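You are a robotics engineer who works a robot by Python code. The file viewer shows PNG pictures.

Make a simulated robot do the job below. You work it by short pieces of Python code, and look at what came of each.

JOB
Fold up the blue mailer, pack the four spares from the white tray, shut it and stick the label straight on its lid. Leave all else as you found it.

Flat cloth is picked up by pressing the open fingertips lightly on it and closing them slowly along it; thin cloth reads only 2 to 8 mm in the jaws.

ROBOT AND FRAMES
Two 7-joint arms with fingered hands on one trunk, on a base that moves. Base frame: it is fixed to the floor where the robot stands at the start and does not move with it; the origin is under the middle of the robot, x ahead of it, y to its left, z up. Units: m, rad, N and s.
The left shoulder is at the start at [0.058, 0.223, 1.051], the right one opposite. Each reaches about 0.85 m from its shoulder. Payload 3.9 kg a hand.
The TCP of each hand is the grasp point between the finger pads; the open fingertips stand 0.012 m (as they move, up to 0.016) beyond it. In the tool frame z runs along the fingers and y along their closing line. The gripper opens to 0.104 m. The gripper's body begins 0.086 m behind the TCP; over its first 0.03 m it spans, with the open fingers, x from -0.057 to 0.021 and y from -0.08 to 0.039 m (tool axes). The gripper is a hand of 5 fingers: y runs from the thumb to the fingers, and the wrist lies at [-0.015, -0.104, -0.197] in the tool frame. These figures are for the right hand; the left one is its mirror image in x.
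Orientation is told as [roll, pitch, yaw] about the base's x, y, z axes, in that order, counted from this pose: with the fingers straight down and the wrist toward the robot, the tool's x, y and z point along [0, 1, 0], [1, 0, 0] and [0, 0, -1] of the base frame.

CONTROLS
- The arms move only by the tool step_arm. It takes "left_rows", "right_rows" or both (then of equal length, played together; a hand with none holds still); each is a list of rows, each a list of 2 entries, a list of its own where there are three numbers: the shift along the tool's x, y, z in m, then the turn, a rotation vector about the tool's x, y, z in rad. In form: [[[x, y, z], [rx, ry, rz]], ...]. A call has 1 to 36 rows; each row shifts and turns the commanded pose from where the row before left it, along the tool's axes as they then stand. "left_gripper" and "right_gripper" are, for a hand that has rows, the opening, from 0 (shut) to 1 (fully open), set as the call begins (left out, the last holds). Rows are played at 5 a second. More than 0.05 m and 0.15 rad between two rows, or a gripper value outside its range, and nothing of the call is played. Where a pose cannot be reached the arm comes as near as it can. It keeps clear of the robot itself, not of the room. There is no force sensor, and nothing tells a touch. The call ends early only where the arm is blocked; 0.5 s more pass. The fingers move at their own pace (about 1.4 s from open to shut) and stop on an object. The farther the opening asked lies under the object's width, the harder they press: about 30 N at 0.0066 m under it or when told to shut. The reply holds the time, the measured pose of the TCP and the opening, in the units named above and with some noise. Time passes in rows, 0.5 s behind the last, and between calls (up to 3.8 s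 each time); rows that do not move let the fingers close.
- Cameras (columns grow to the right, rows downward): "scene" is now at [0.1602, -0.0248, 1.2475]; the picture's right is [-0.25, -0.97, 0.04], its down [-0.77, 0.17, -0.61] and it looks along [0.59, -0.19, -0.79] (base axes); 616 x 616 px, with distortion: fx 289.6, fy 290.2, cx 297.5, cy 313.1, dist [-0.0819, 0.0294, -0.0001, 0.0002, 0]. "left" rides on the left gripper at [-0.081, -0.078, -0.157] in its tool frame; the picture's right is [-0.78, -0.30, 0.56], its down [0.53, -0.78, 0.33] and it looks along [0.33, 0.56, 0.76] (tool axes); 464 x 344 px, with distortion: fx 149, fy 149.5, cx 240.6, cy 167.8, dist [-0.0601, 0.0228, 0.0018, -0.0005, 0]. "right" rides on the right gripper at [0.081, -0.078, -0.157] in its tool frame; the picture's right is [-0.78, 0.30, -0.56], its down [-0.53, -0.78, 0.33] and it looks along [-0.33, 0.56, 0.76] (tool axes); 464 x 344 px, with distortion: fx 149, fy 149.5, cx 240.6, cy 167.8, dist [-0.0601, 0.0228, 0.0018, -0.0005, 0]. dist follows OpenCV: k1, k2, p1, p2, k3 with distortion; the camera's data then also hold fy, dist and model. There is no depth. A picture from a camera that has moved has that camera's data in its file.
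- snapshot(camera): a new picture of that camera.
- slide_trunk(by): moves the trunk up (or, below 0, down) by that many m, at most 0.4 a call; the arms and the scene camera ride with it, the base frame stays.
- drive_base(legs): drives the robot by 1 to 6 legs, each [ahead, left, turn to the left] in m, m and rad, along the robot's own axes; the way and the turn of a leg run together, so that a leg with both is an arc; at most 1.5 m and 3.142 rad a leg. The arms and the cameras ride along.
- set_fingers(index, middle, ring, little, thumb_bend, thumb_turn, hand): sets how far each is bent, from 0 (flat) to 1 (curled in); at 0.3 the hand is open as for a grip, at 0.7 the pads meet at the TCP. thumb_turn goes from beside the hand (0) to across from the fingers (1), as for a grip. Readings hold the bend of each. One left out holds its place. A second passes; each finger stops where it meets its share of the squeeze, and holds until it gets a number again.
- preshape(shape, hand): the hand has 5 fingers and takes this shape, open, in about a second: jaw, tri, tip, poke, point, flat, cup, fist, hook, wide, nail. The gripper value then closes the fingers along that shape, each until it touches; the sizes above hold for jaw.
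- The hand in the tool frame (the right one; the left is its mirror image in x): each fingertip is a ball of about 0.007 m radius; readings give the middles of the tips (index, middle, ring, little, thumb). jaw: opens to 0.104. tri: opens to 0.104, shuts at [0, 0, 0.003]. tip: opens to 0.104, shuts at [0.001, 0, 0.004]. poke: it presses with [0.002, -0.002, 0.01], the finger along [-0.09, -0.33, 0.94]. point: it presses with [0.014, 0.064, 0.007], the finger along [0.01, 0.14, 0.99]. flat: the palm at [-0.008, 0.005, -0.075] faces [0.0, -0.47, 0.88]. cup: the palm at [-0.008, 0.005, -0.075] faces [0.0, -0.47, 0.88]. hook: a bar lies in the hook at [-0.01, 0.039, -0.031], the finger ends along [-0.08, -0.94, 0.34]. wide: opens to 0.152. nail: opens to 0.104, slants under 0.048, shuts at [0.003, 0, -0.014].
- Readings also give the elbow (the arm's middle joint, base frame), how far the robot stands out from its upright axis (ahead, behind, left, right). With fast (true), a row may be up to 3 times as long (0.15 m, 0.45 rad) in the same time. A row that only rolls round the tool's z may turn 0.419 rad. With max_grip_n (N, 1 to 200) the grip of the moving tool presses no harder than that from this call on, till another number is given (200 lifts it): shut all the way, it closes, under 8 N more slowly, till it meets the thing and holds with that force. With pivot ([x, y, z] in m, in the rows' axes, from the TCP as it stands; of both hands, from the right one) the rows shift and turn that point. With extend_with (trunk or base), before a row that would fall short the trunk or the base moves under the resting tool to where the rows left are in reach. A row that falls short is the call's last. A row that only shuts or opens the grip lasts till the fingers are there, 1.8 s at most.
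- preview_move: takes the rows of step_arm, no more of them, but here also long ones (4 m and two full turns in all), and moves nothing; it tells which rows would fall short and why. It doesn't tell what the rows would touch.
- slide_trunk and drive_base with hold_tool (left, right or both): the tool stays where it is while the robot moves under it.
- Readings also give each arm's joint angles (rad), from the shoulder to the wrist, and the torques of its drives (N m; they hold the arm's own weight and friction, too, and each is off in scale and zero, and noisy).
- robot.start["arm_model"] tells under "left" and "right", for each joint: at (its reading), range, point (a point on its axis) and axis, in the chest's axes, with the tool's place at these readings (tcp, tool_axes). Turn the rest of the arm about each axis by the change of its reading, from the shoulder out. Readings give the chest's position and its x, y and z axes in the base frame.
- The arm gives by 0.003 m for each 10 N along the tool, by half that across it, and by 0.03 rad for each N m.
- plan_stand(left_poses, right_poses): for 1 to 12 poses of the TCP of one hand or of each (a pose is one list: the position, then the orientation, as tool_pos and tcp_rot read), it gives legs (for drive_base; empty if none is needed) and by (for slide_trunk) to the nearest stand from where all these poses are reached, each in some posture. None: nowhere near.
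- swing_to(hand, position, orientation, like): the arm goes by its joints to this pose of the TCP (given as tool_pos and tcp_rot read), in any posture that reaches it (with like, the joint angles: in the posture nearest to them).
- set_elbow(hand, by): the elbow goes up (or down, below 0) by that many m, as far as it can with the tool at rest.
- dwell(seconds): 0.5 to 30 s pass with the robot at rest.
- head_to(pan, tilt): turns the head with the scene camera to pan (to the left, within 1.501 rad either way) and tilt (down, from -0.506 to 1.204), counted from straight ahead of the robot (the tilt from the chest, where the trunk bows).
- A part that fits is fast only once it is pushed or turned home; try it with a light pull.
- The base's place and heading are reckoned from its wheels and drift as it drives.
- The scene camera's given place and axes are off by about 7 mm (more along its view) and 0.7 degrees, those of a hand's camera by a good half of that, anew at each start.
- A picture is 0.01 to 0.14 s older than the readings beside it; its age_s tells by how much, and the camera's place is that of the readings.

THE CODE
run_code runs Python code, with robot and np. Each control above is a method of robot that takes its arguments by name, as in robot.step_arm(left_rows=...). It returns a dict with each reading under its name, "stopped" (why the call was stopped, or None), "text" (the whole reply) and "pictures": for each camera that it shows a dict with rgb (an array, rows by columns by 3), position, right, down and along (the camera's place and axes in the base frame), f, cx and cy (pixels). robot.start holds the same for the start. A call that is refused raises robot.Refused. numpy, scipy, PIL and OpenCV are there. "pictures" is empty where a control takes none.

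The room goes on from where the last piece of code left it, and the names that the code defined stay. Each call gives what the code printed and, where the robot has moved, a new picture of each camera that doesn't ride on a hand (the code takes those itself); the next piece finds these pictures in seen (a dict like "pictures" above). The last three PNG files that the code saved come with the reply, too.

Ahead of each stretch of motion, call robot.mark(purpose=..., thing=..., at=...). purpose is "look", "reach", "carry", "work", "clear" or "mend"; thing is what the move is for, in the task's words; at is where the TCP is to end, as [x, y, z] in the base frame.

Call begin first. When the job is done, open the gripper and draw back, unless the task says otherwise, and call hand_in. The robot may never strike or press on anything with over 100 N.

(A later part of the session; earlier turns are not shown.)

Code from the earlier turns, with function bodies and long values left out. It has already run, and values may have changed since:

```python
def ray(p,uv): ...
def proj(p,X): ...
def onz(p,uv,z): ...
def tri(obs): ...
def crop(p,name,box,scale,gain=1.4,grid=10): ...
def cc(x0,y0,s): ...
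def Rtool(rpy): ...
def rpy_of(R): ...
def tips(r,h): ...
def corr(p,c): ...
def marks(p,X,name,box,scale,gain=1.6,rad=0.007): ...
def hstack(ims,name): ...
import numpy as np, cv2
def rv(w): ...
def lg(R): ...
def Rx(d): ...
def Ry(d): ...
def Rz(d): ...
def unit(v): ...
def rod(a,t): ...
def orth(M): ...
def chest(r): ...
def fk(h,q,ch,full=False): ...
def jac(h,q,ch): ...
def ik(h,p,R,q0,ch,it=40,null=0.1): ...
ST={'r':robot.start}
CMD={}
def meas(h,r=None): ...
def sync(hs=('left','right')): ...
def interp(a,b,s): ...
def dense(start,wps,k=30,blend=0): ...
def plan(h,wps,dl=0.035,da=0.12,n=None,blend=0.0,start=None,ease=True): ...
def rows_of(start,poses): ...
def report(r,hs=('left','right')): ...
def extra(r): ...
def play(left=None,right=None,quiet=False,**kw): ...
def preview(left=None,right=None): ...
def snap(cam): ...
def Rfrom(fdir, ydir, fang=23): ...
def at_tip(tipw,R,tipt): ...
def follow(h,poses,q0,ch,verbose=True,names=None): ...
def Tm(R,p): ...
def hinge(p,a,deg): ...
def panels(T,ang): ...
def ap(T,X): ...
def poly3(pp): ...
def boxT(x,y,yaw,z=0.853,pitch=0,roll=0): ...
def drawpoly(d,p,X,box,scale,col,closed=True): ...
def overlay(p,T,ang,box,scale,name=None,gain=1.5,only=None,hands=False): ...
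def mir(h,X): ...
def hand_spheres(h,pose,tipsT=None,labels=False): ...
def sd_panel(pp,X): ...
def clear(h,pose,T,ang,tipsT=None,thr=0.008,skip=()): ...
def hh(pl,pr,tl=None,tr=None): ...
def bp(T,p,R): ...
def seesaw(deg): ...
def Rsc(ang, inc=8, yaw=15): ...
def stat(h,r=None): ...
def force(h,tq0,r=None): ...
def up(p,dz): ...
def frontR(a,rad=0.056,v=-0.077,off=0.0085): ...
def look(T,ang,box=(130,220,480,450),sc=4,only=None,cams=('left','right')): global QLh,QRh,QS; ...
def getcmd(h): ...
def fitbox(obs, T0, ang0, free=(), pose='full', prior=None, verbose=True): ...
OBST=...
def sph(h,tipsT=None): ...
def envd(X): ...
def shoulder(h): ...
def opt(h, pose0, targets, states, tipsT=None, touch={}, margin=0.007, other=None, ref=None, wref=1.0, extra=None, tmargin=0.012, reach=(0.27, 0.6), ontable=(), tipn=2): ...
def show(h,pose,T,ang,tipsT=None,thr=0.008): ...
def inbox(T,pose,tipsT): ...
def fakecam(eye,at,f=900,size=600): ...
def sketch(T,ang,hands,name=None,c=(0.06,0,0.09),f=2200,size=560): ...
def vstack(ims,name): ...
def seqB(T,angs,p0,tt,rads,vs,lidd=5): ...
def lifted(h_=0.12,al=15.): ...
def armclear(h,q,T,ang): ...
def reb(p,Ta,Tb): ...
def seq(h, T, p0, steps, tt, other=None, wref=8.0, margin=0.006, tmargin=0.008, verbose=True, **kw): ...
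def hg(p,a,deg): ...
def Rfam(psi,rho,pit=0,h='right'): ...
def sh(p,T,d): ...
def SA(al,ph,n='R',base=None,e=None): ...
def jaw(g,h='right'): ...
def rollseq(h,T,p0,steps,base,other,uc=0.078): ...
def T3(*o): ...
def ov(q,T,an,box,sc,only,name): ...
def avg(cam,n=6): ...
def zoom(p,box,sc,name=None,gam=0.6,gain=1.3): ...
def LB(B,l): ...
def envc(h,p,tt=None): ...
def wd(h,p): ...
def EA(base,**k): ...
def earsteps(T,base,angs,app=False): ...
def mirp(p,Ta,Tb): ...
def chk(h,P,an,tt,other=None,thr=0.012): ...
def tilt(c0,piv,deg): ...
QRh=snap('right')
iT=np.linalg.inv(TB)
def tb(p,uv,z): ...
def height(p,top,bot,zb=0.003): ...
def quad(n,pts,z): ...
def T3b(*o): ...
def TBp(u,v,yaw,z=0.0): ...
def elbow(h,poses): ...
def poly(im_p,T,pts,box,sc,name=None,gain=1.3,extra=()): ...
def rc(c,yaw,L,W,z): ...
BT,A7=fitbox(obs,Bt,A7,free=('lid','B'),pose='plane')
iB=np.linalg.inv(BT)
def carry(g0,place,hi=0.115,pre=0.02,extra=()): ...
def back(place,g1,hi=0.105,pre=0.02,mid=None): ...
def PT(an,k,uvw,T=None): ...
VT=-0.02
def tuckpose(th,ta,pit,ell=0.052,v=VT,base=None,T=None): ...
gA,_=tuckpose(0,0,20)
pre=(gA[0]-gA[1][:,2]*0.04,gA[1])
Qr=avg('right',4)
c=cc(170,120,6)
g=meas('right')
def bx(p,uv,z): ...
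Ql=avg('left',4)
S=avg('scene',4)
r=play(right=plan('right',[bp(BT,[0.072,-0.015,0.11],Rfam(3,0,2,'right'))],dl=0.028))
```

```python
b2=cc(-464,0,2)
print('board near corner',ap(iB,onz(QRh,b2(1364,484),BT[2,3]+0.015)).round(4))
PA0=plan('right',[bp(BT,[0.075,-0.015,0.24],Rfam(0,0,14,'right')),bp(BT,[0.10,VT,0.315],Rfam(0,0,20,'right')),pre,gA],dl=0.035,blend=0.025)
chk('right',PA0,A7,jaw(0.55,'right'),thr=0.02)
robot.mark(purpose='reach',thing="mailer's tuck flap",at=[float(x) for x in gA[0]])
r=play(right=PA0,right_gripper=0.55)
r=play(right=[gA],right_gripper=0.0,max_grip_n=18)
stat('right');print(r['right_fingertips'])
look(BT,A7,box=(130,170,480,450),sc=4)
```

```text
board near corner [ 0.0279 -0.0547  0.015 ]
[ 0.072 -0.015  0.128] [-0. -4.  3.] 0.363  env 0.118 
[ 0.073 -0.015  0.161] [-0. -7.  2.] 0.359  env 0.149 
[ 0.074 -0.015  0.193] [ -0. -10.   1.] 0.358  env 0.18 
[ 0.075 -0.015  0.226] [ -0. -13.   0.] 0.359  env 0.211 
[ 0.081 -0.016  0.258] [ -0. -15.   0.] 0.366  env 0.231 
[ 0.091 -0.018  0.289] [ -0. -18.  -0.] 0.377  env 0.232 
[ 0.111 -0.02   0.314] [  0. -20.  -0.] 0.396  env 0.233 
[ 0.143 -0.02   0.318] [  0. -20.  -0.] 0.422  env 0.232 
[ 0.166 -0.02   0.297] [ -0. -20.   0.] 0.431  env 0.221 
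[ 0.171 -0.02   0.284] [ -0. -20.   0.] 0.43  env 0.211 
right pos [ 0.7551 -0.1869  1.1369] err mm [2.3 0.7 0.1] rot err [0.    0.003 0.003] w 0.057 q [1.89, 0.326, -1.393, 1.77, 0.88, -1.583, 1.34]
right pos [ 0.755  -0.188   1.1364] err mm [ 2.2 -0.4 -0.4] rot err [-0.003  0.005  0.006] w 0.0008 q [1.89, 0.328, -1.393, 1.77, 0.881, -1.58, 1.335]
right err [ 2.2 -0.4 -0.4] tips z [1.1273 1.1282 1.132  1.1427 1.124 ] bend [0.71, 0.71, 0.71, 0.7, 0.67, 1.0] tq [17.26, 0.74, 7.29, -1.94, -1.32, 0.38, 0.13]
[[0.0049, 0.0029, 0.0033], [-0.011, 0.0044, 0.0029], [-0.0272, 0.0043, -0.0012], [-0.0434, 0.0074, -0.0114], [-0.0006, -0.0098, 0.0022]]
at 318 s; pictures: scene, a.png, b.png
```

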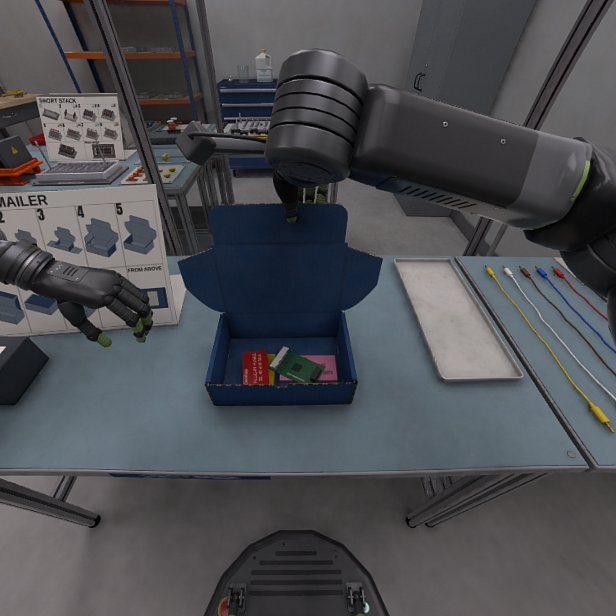

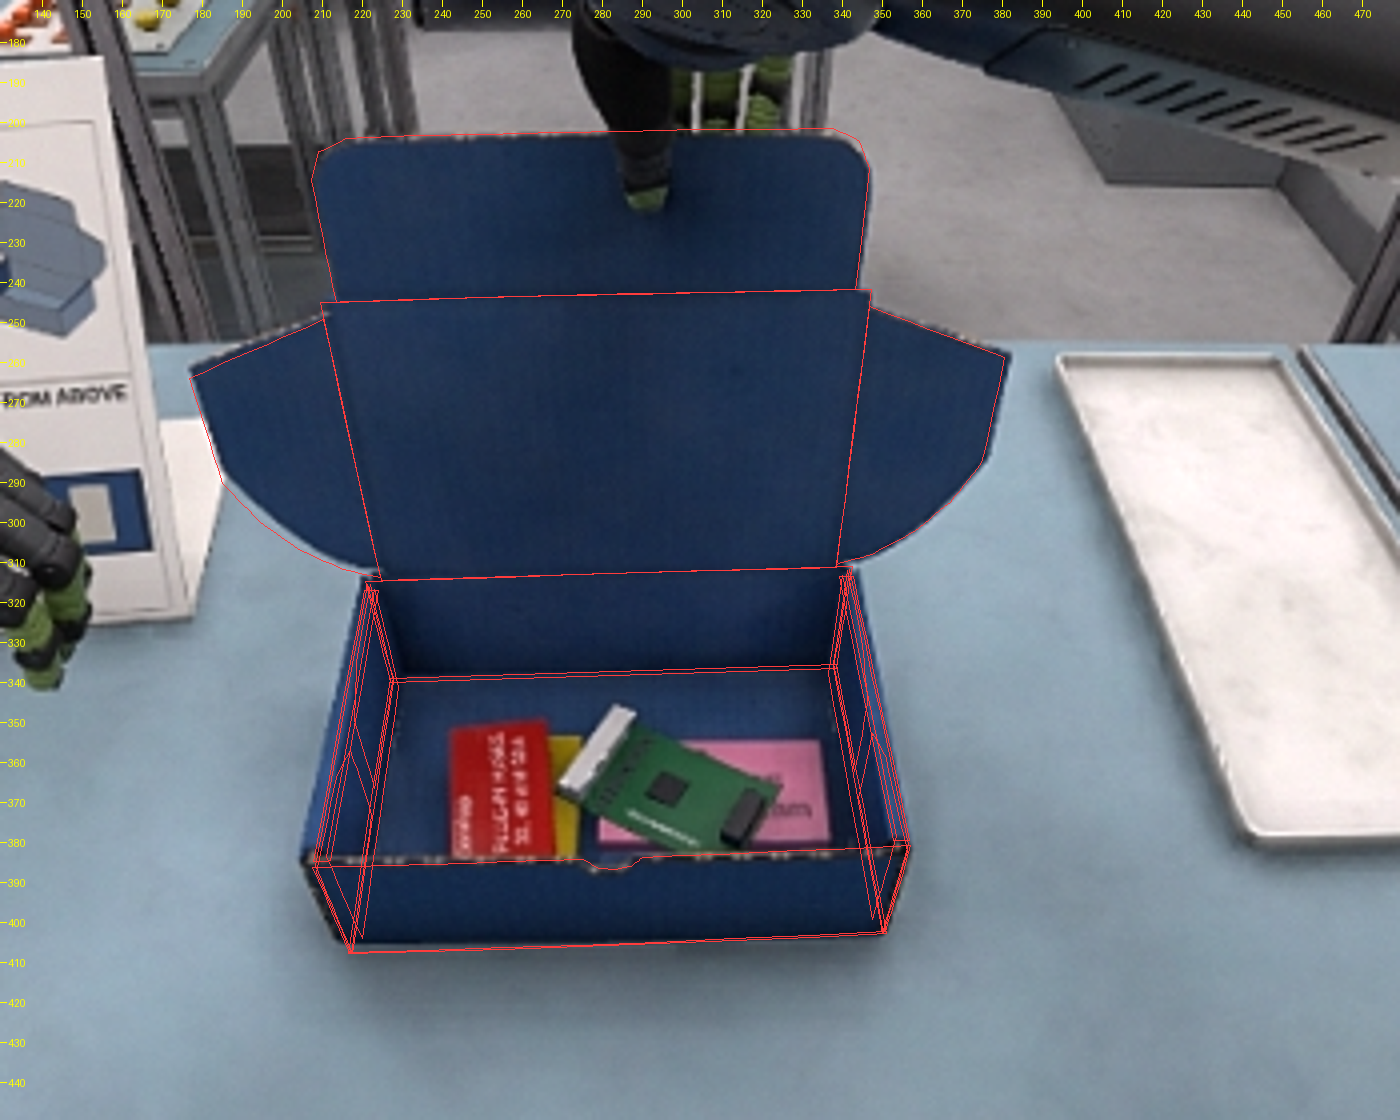

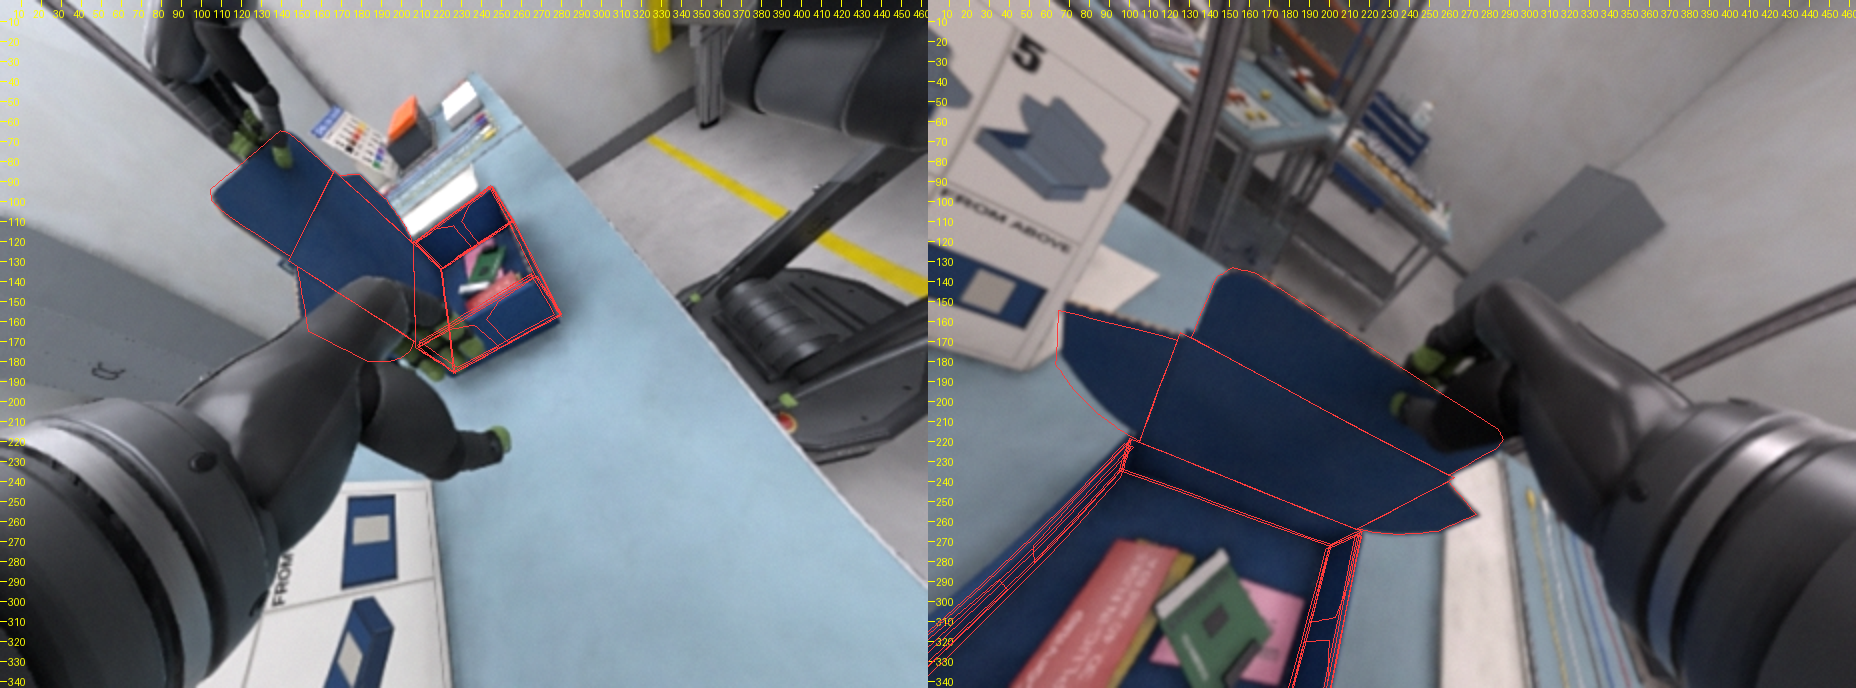

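```python
arc=[]
for ta in np.linspace(0,100,13)[1:]:
    th=9*min(1,ta/45);pit=20+68*(ta/100)**1.1
    p,an=tuckpose(th,ta,pit);arc.append(p)
robot.mark(purpose='work',thing="mailer's tuck flap",at=[float(x) for x in arc[-1][0]])
r=play(right=arc)
stat('right');print(r['right_fingertips'])
Q1=snap('scene');Q1l=snap('left')
off=[bp(BT,[0.088,VT,0.226],Rfam(0,0,82,'right')),bp(BT,[0.078,VT,0.243],Rfam(0,0,75,'right')),bp(BT,[0.062,VT-0.005,0.256],Rfam(0,3,68,'right')),bp(BT,[0.045,VT-0.02,0.262],Rfam(0,7,62,'right'))]
robot.mark(purpose='clear',thing="mailer's tuck flap",at=[float(x) for x in off[-1][0]])
r=play(right=off,right_gripper=0.7)
stat('right')
overlay(Q1l,BT,an,(60,30,320,230),4,'c.png')
look(BT,EA(A7,tuck=55),box=(130,170,480,450),sc=4)
```

```text
right pos [ 0.675  -0.1998  1.0685] err mm [-1.6  1.4  3.1] rot err [-0.001 -0.009  0.002] w 0.0019 q [1.391, 0.3, -1.939, 2.089, -1.014, -1.937, 1.62]
right err [-1.6  1.4  3.1] tips z [1.0664 1.067  1.0677 1.0669 1.0532] bend [0.71, 0.71, 0.71, 0.71, 0.68, 1.0] tq [11.02, 0.65, 3.92, 0.97, 0.33, -0.62, -0.06]
[[0.005, 0.005, 0.003], [-0.012, 0.0056, 0.003], [-0.0282, 0.0061, 0.0], [-0.0431, 0.005, -0.0122], [0.0001, -0.0083, 0.0015]]
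right pos [ 0.6345 -0.2292  1.1168] err mm [1.9 0.3 1.5] rot err [-0.005  0.005  0.004] w 0.0377 q [1.197, 0.281, -1.333, 2.482, -0.553, -1.974, 1.183]
right err [1.9 0.3 1.5] tips z [1.1352 1.1319 1.1291 1.1351 1.0814] bend [0.52, 0.53, 0.55, 0.54, 0.55, 1.0] tq [12.96, -1.32, 4.57, 0.98, -1.07, 0.47, 0.03]
at 323 s; pictures: scene, c.png, a.png, b.png
```

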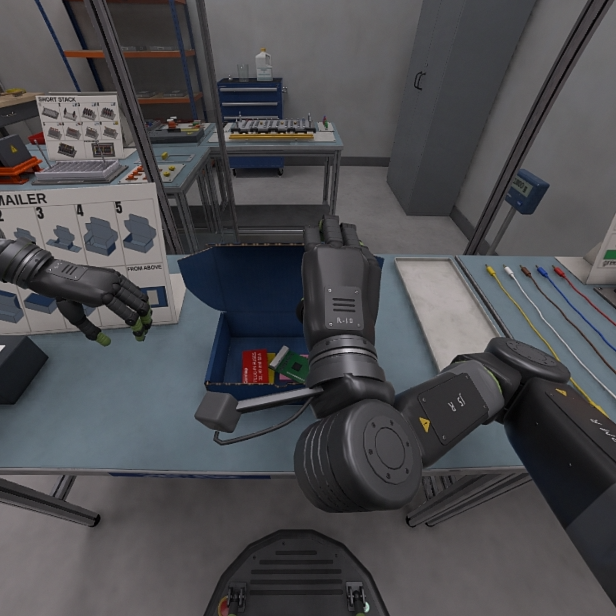

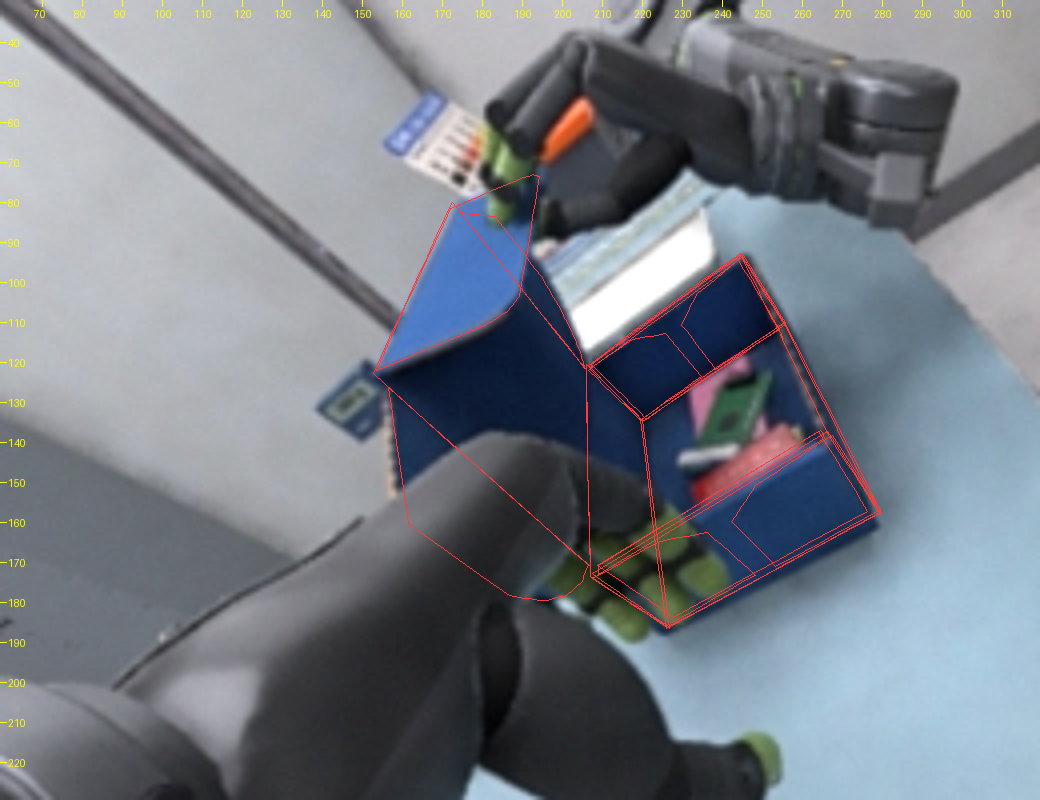

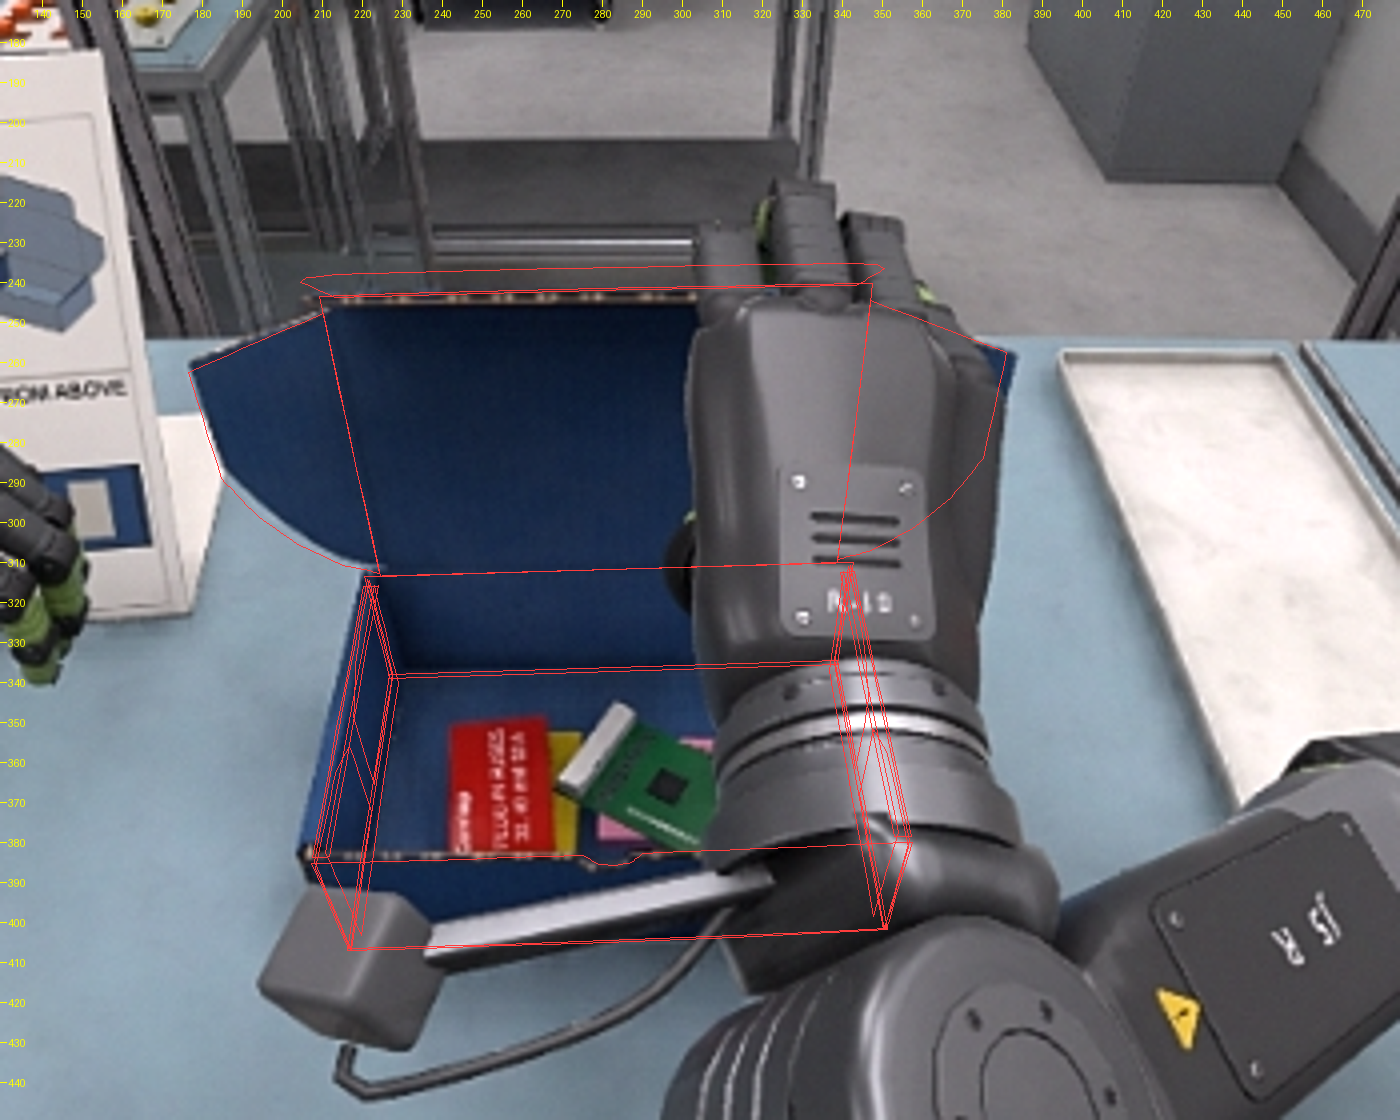

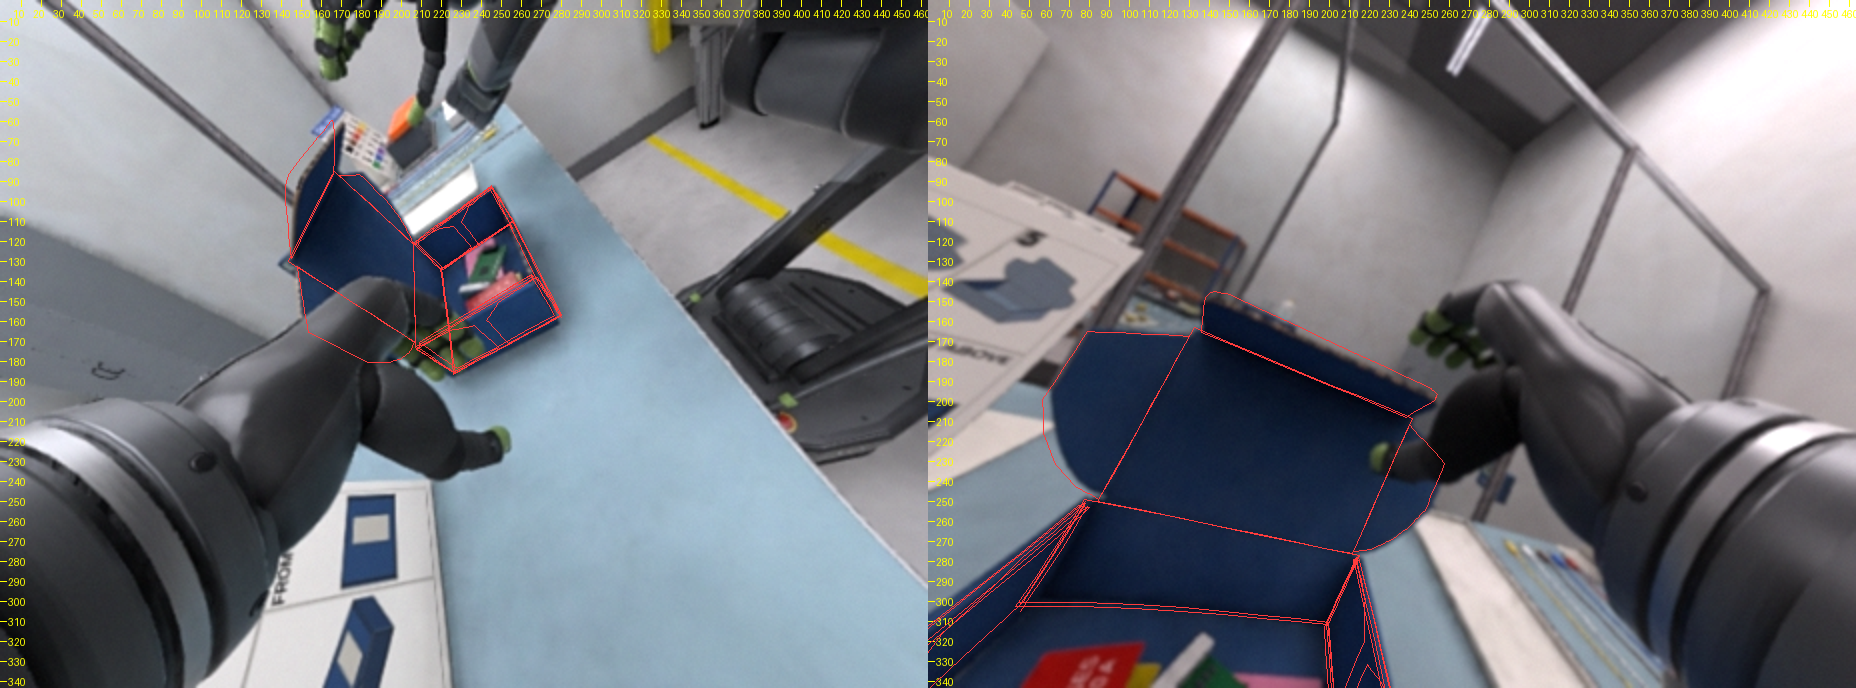

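```python
A8=EA(A7,tuck=63)
RHO=62
def flapR(h,chi,rho=None): return Rfam(-chi,RHO if rho is None else rho,0,h)
def flappose(h,T,base,phi,chi,s=0.112,d=0.049,th=0,rho=None):
    k='dR' if h=='right' else 'dL';sg=-1 if h=='right' else 1
    an=EA(base,lid=base['lid']+th,dR=phi,dL=phi)
    return at_tip(PT(an,k,[0.236+s,sg*(0.1135+d),0],T),T[:3,:3]@flapR(h,chi,rho),np.array([0,0,0.003])),an
for phi,chi in [(0,10),(30,28),(60,45),(96,55)]:
    pr_,an=flappose('right',BT,A8,phi,chi);pl_,_=flappose('left',BT,A8,phi,chi)
    print(phi,ap(iB,pr_[0]).round(3),ap(iB,pl_[0]).round(3),wd('right',pr_),wd('left',pl_),show('right',pr_,BT,an,jaw(0,'right'),thr=0.02),'|',show('left',pl_,BT,an,jaw(0,'left'),thr=0.02),hh(pl_,pr_,jaw(0,'left'),jaw(0,'right')),round(envc('left',pl_,jaw(0,'left')),3))
print(ap(iB,shoulder('left')),ap(iB,shoulder('right')))
```

```text
0 [ 0.166 -0.165  0.188] [0.166 0.165 0.188] 0.395 0.38 dR:f1 -2 | dL:f1 -2 ('f0', 'f0', 306) -0.025
30 [ 0.141 -0.158  0.189] [0.141 0.158 0.189] 0.318 0.301 dR:f0 -2 | dL:f0 -2 ('t', 't', 289) 0.014
60 [ 0.123 -0.139  0.19 ] [0.123 0.139 0.19 ] 0.274 0.256 dR:f0 -3 | dL:f0 -3 ('t', 't', 248) 0.053
96 [ 0.118 -0.108  0.19 ] [0.118 0.108 0.19 ] 0.278 0.259 dR:f0 -6 | dL:f0 -6 ('wrist', 'wrist', 144) 0.085
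[-0.332   0.2203  0.2834] [-0.3498 -0.2255  0.2847]
at 323 s; pictures: none, as the robot has not moved
```

```python
Qr=avg('right',3);S=avg('scene',3);Ql=avg('left',3)
zoom(S,(0,170,200,345),6,'a.png',gam=0.9,gain=1.1)
zoom(Qr,(0,60,140,240),6,'b.png',gam=0.9,gain=1.1)
pl_,_=flappose('left',BT,A8,0,10)
for s_ in hand_spheres('left',pl_,jaw(0.4,'left')):
    d_=float(envd(np.array([s_[0]]))[0]-s_[1])
    if d_<0.0: print(ap(iT,s_[0]).round(3),s_[1:],round(d_,3))
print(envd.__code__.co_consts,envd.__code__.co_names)
```

```text
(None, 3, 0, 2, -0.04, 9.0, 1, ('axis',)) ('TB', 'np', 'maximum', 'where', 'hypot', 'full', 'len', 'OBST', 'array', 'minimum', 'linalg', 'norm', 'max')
at 323 s; pictures: a.png, b.png
```

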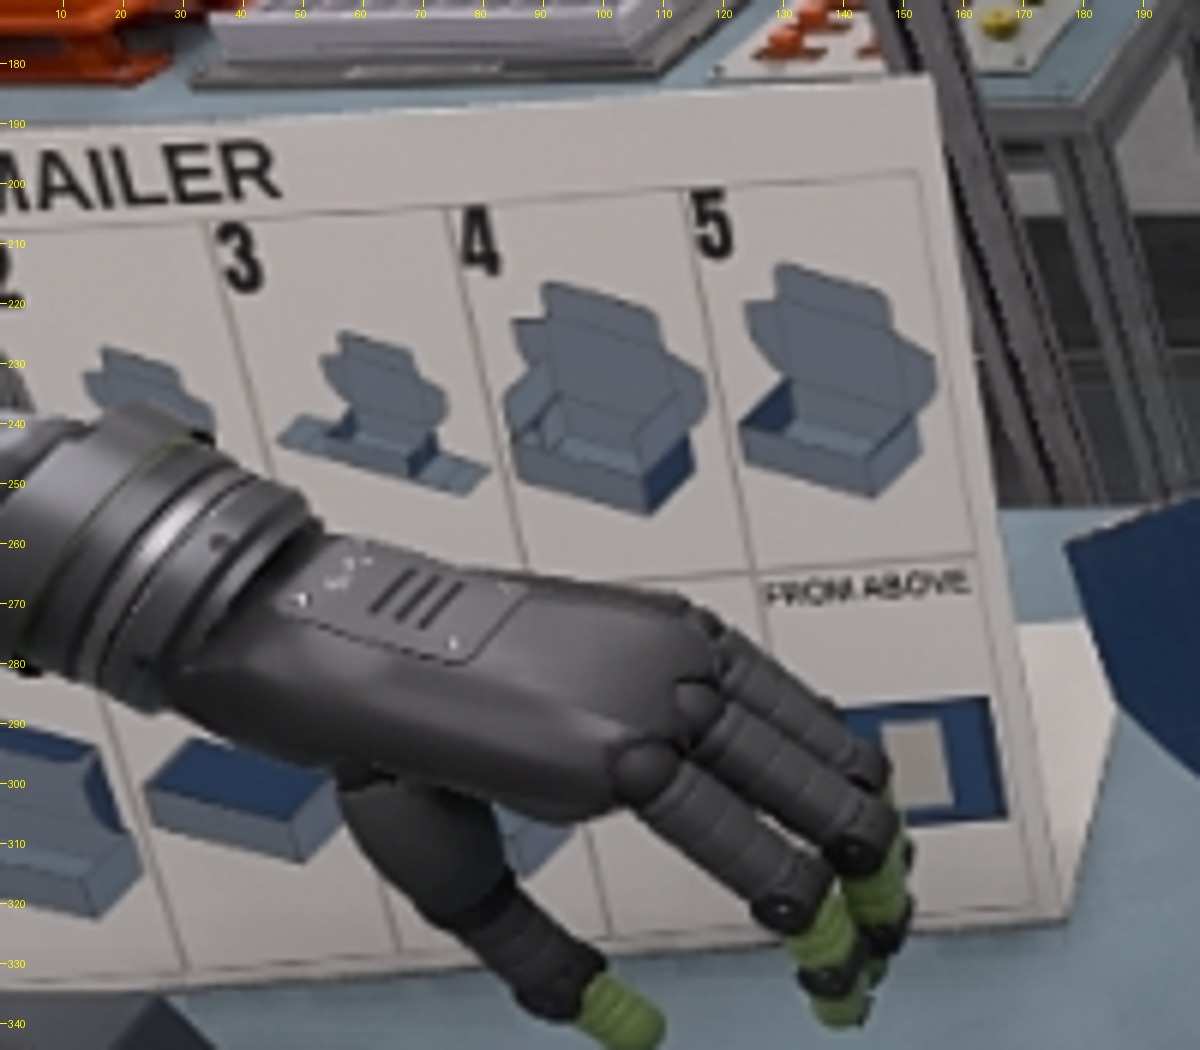

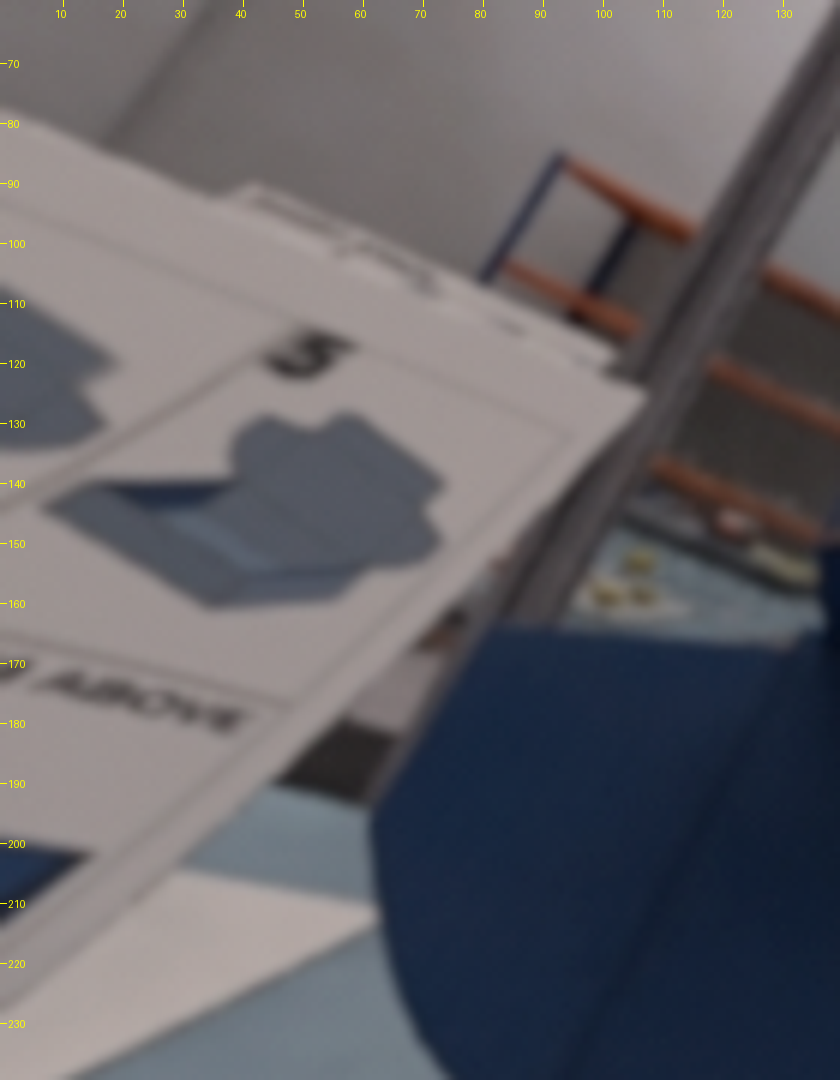

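```python
s=cc(0,170,6);q=cc(0,60,6)
X,e=tri([(S,s(930,75)),(Qr,q(650,395))]);cTR=ap(iT,X);print(cTR.round(4),e)
X,e=tri([(S,s(975,553)),(Qr,q(295,707))]);print(ap(iT,X).round(4),e)
cBR=tb(S,s(1068,922),0.001);cBL=tb(S,s(0,990),0.001);print(cBR,cBL)
print(OBST)
nC=np.cross(cBL-cBR,cTR-cBR);nC/=np.linalg.norm(nC);nC*=-np.sign(nC[0]);print(nC)
def cardc(h,p,tt):
    o=[]
    for s_ in hand_spheres(h,p,tt):
        x=ap(iT,s_[0])
        if x[1]+s_[1]>0.2 and x[2]-s_[1]<cTR[2]+0.01:o.append(((x-cBR)@nC-s_[1],s_[2] if len(s_)>2 else ''))
    return min(o) if o else None
print(cardc('left',pl_,jaw(0.4,'left')),envc('left',pl_,jaw(0.4,'left')))
```

```text
[0.4548 0.2336 0.2655] [array([-0.1,  0. ]), array([0.1, 0. ])]
[0.3817 0.2384 0.1225] [array([-0.,  0.]), array([0.1, 0. ])]
[0.3132 0.2191 0.001 ] [0.2766 0.6266 0.001 ]
[((0.16, -0.52, -0.01), (0.63, -0.32, 0.028)), ((0.27, 0.2, 0), (0.5, 0.66, 0.3)), ((0.06, 0.47, 0), (0.24, 0.61, 0.08))]
[-0.8771 -0.0787  0.4738]
(np.float64(0.0874770712153525), '') -0.026497544308481565
at 323 s; pictures: none, as the robot has not moved
```

```python
OBST[1]=((0.27,0.2,0),(0.5,0.66,0.05));OBST.append(((0.31,0.2,0),(0.5,0.66,0.13)));OBST.append(((0.35,0.2,0),(0.5,0.66,0.28)))
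robot.mark(purpose='reach',thing="mailer's dust flaps",at=[float(x) for x in flappose('right',BT,A8,0,10)[0][0]])
r=robot.drive_base(legs=[[-0.11,0,0]]);ST['r']=r
print(r['stopped'],r['robot x, y, heading'])
for h in('left','right'):
    CMD[h],e=getcmd(h);print(h,e,ap(iB,CMD[h][0]).round(3))
look(BT,A8,box=(150,170,450,400),sc=4)
```

```text
None [0.1062, -0.2835, 0.139]
left 0.0008150423744734958 [-0.051  0.26   0.134]
right 0.0011596735854103035 [-0.064 -0.036  0.264]
at 324 s; pictures: scene, a.png, b.png
```

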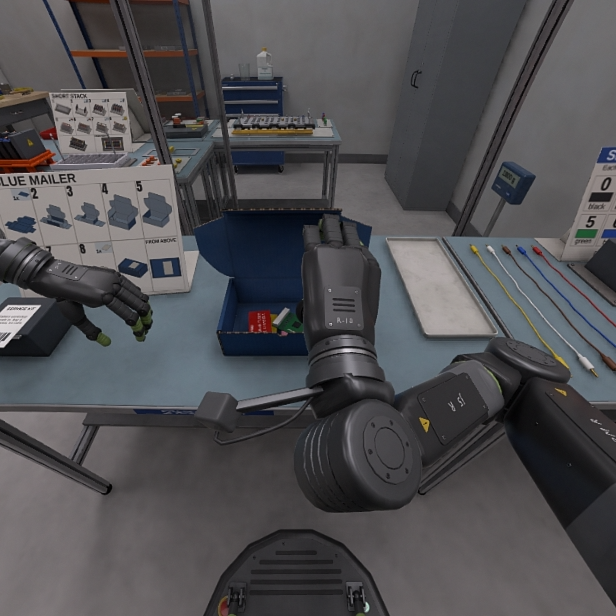

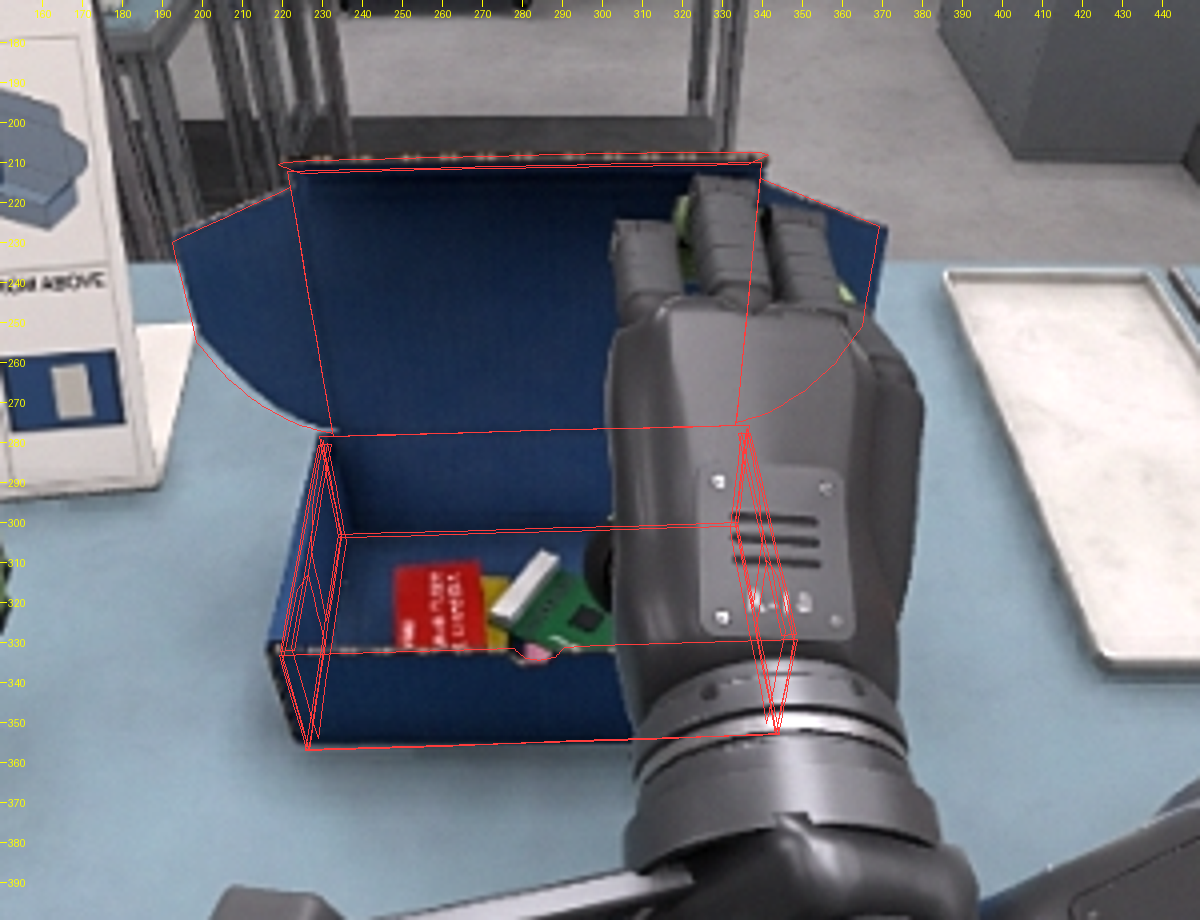

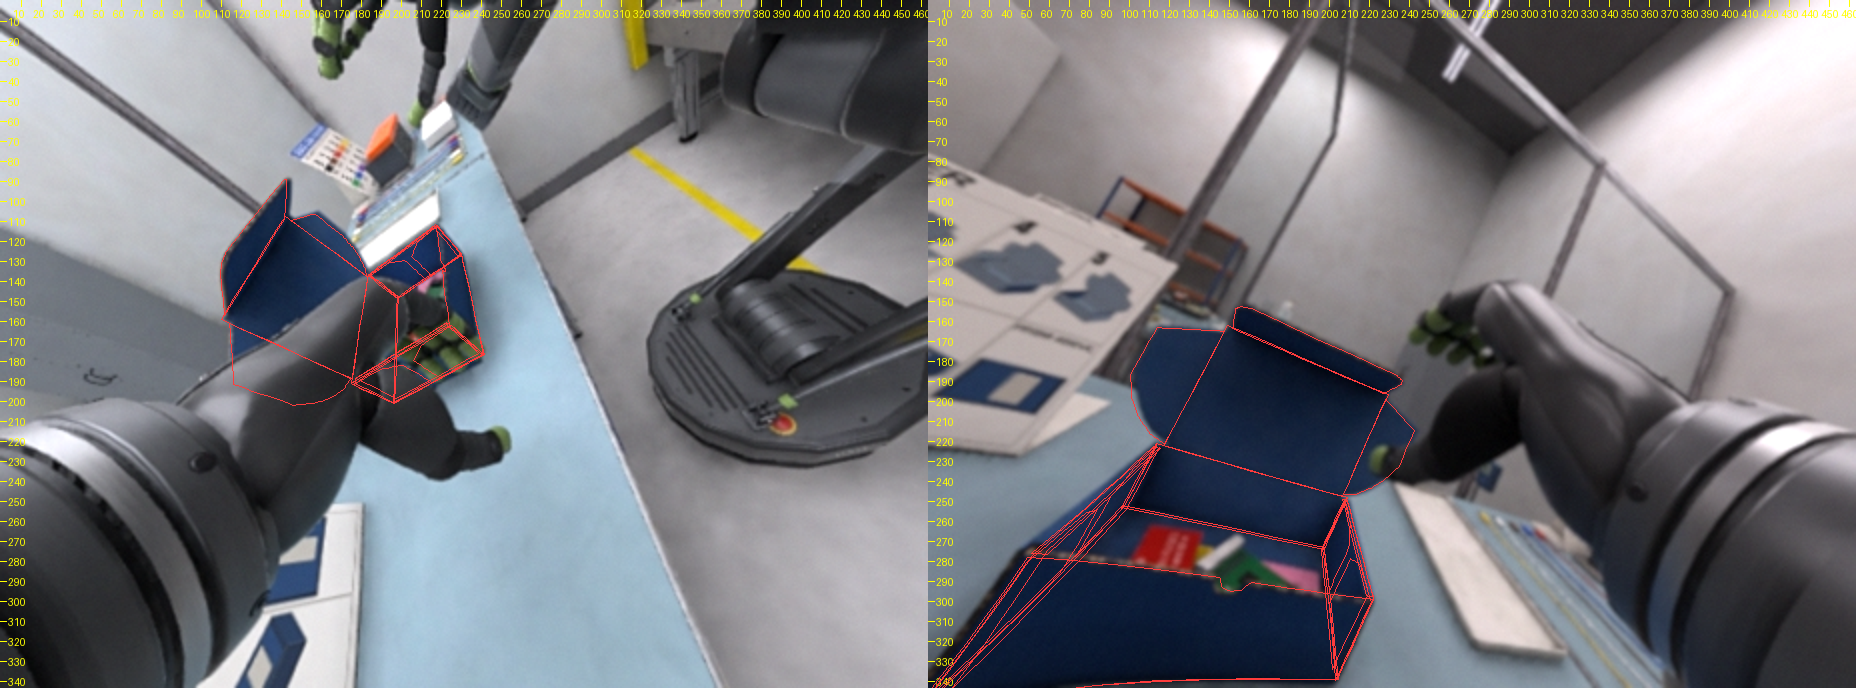

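```python
def both(f): return {h:f(h) for h in('left','right')}
g0=both(lambda h:flappose(h,BT,A8,0,10)[0])
pre0=both(lambda h:(g0[h][0]-g0[h][1][:,2]*0.045,g0[h][1]))
via={'right':bp(BT,[0.05,-0.2,0.25],Rfam(-8,42,25,'right')),'left':bp(BT,[0.06,0.245,0.2],Rfam(30,40,3,'left'))}
Pw=both(lambda h:plan(h,[via[h],pre0[h]],n=16,blend=0.05))
def chi_of(phi): return 10+42*min(1,phi/80)**0.9
PH=[12,24,36,48,60,72,84,96]
Pf=both(lambda h:[flappose(h,BT,A8,ph,chi_of(ph))[0] for ph in PH])
for h in Pw:
    print(h);chk(h,Pw[h][::2]+[g0[h]],A8,jaw(0.4,h),thr=0.02)
rr=preview(left=Pw['left']+[g0['left']]+Pf['left'],right=Pw['right']+[g0['right']]+Pf['right'])
for h in Pw:
    print(h);follow(h,Pw[h][1::3]+[g0[h]]+Pf[h][1::2],ST['r'][h+'_joint angles'],chest(ST['r']))
```

```text
left
[-0.045  0.259  0.138] [ -7. -10. -83.] 0.456  env 0.125 
[-0.02   0.256  0.153] [-16. -11. -70.] 0.475  env 0.14 
[0.005 0.252 0.168] [-24. -11. -56.] 0.49  env 0.145 
[0.03  0.249 0.182] [-32.  -8. -43.] 0.501  env 0.126 
[0.055 0.245 0.196] [-39.  -4. -31.] 0.509  env 0.111 
[0.086 0.234 0.202] [-46.  -3. -18.] 0.507  env 0.09 
[0.119 0.221 0.205] [-53.  -3.  -5.] 0.499  env 0.068 
[0.152 0.207 0.208] [-60.  -1.   7.] 0.49  env 0.049 
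[0.166 0.165 0.188] [-62.   0.  10.] 0.485 dL:f1 18 env 0.031 
right
[-0.058 -0.046  0.263] [ 18. -59. -15.] 0.241  env 0.232 
[-0.033 -0.081  0.26 ] [ 27. -50. -21.] 0.237  env 0.231 
[-0.008 -0.117  0.257] [ 33. -41. -24.] 0.248  env 0.232 
[ 0.017 -0.152  0.254] [ 39. -31. -25.] 0.274  env 0.232 
[ 0.043 -0.186  0.25 ] [ 43. -22. -25.] 0.314  env 0.216 
[ 0.076 -0.201  0.24 ] [ 49. -14. -22.] 0.367  env 0.196 
[ 0.113 -0.202  0.226] [ 54.  -7. -17.] 0.427  env 0.176 
[ 0.151 -0.204  0.212] [ 61.  -1. -11.] 0.491  env 0.158 
[ 0.166 -0.165  0.188] [ 62.   0. -10.] 0.503 dR:f1 18 env 0.151 
every row is in reach
left fingertips at the last pose, as now bent (base frame): [[0.698, -0.046, 1.047], [0.69, -0.043, 1.032], [0.68, -0.038, 1.019], [0.665, -0.028, 1.011], [0.665, -0.1, 1.042]]
right fingertips at the last pose, as now bent (base frame): [[0.753, -0.308, 1.047], [0.748, -0.315, 1.032], [0.741, -0.323, 1.02], [0.728, -0.337, 1.013], [0.685, -0.252, 1.042]]
left
0 [ 0.91  0.93 -0.36  1.61  1.9  -1.68 -0.68] worst 0.0 elbow [0.23 0.22 1.02] wrist [0.5  0.2  1.17]
1 [ 1.02  0.93 -0.48  1.49  1.91 -1.56 -0.38] worst 0.0 elbow [0.25 0.22 1.03] wrist [0.52 0.21 1.17]
2 [ 1.11  0.92 -0.55  1.41  1.87 -1.46 -0.05] worst 0.0 elbow [0.26 0.22 1.05] wrist [0.53 0.22 1.18]
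3 [ 1.11  0.9  -0.56  1.4   1.79 -1.27  0.28] worst 0.0 elbow [0.26 0.22 1.04] wrist [0.54 0.21 1.18]
4 [ 1.04  0.88 -0.56  1.47  1.62 -0.99  0.66] worst 0.0 elbow [0.26 0.21 1.03] wrist [0.54 0.19 1.15]
5 [ 1.03  0.79 -0.65  1.52  1.37 -0.81  0.98] worst 0.0 elbow [0.28 0.19 1.01] wrist [0.56 0.13 1.12]
6 [ 0.95  0.84 -0.65  1.8   0.85 -0.85  1.59] worst 0.0 elbow [0.26 0.2  1.  ] wrist [0.51 0.08 1.12]
7 [ 0.89  0.76 -0.63  1.98  0.47 -1.11  1.92] worst 0.0 elbow [0.27 0.18 0.98] wrist [0.48 0.02 1.12]
8 [ 0.89  0.6  -0.67  2.06  0.18 -1.41  2.08] worst 0.0 elbow [0.3  0.15 0.96] wrist [ 0.47 -0.04  1.12]
9 [ 0.91  0.5  -0.71  2.05  0.07 -1.52  2.11] worst 0.0 elbow [0.31 0.12 0.95] wrist [ 0.47 -0.08  1.12]
right
0 [ 1.01  0.35 -1.07  2.48 -0.44 -1.81  1.15] worst 0.0092 elbow [ 0.44 -0.56  0.96] wrist [ 0.34 -0.33  1.13]
1 [ 0.88  0.47 -0.67  2.47 -0.02 -1.64  1.21] worst 0.01 elbow [ 0.41 -0.6   0.95] wrist [ 0.39 -0.39  1.16]
2 [ 0.84  0.59 -0.39  2.31  0.4  -1.48  1.26] worst 0.0 elbow [ 0.4  -0.65  0.95] wrist [ 0.45 -0.46  1.18]
3 [ 0.84  0.64 -0.27  2.03  0.75 -1.29  1.18] worst 0.0 elbow [ 0.39 -0.66  0.96] wrist [ 0.53 -0.51  1.18]
4 [ 0.91  0.58 -0.28  1.64  1.08 -1.14  0.94] worst 0.0 elbow [ 0.41 -0.64  0.97] wrist [ 0.62 -0.54  1.16]
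5 [ 0.95  0.46 -0.33  1.43  1.16 -1.06  0.82] worst 0.0 elbow [ 0.43 -0.6   0.97] wrist [ 0.67 -0.51  1.12]
6 [ 0.84  0.49 -0.35  1.73  0.78 -1.06  1.28] worst 0.0 elbow [ 0.4  -0.62  0.94] wrist [ 0.61 -0.48  1.12]
7 [ 0.78  0.42 -0.39  1.91  0.41 -1.21  1.59] worst 0.0 elbow [ 0.4  -0.6   0.92] wrist [ 0.56 -0.44  1.12]
8 [ 0.78  0.3  -0.47  1.99  0.08 -1.4   1.78] worst 0.0 elbow [ 0.4  -0.56  0.91] wrist [ 0.53 -0.38  1.12]
9 [ 0.79  0.22 -0.53  1.98 -0.05 -1.47  1.84] worst 0.0 elbow [ 0.4  -0.53  0.91] wrist [ 0.52 -0.35  1.12]
at 324 s; pictures: scene
```

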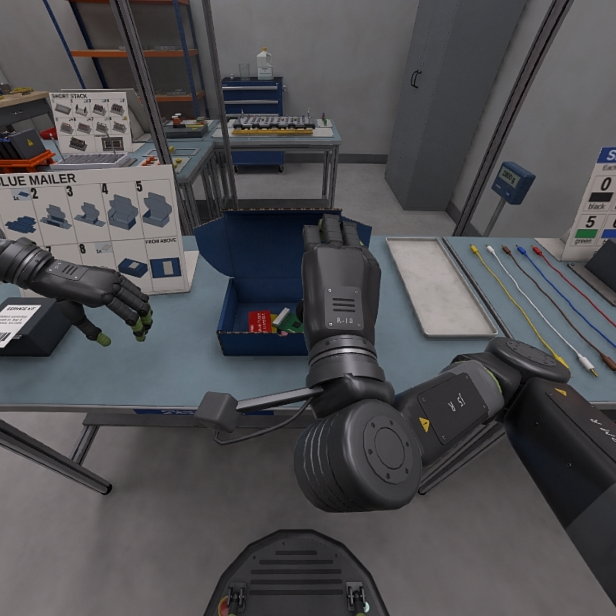

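```python
r=play(left=Pw['left'],right=Pw['right'],left_gripper=0.4,right_gripper=0.4)
look(BT,A8,box=(150,170,450,400),sc=4)
```

```text
left pos [0.7021 0.0305 1.0619] err mm [ 0.1 -0.6 -0.3] rot err [-0.001 -0.005 -0.001] w 0.0422 q [0.93, 0.726, -0.34, 1.513, 1.339, -1.023, 0.869]
right pos [ 0.7718 -0.3719  1.0639] err mm [-2.5 -1.   1.7] rot err [ 0.004 -0.001  0.004] w 0.0411 q [0.997, 0.572, -0.344, 1.429, 1.283, -1.084, 0.813]
at 328 s; pictures: scene, a.png, b.png
```

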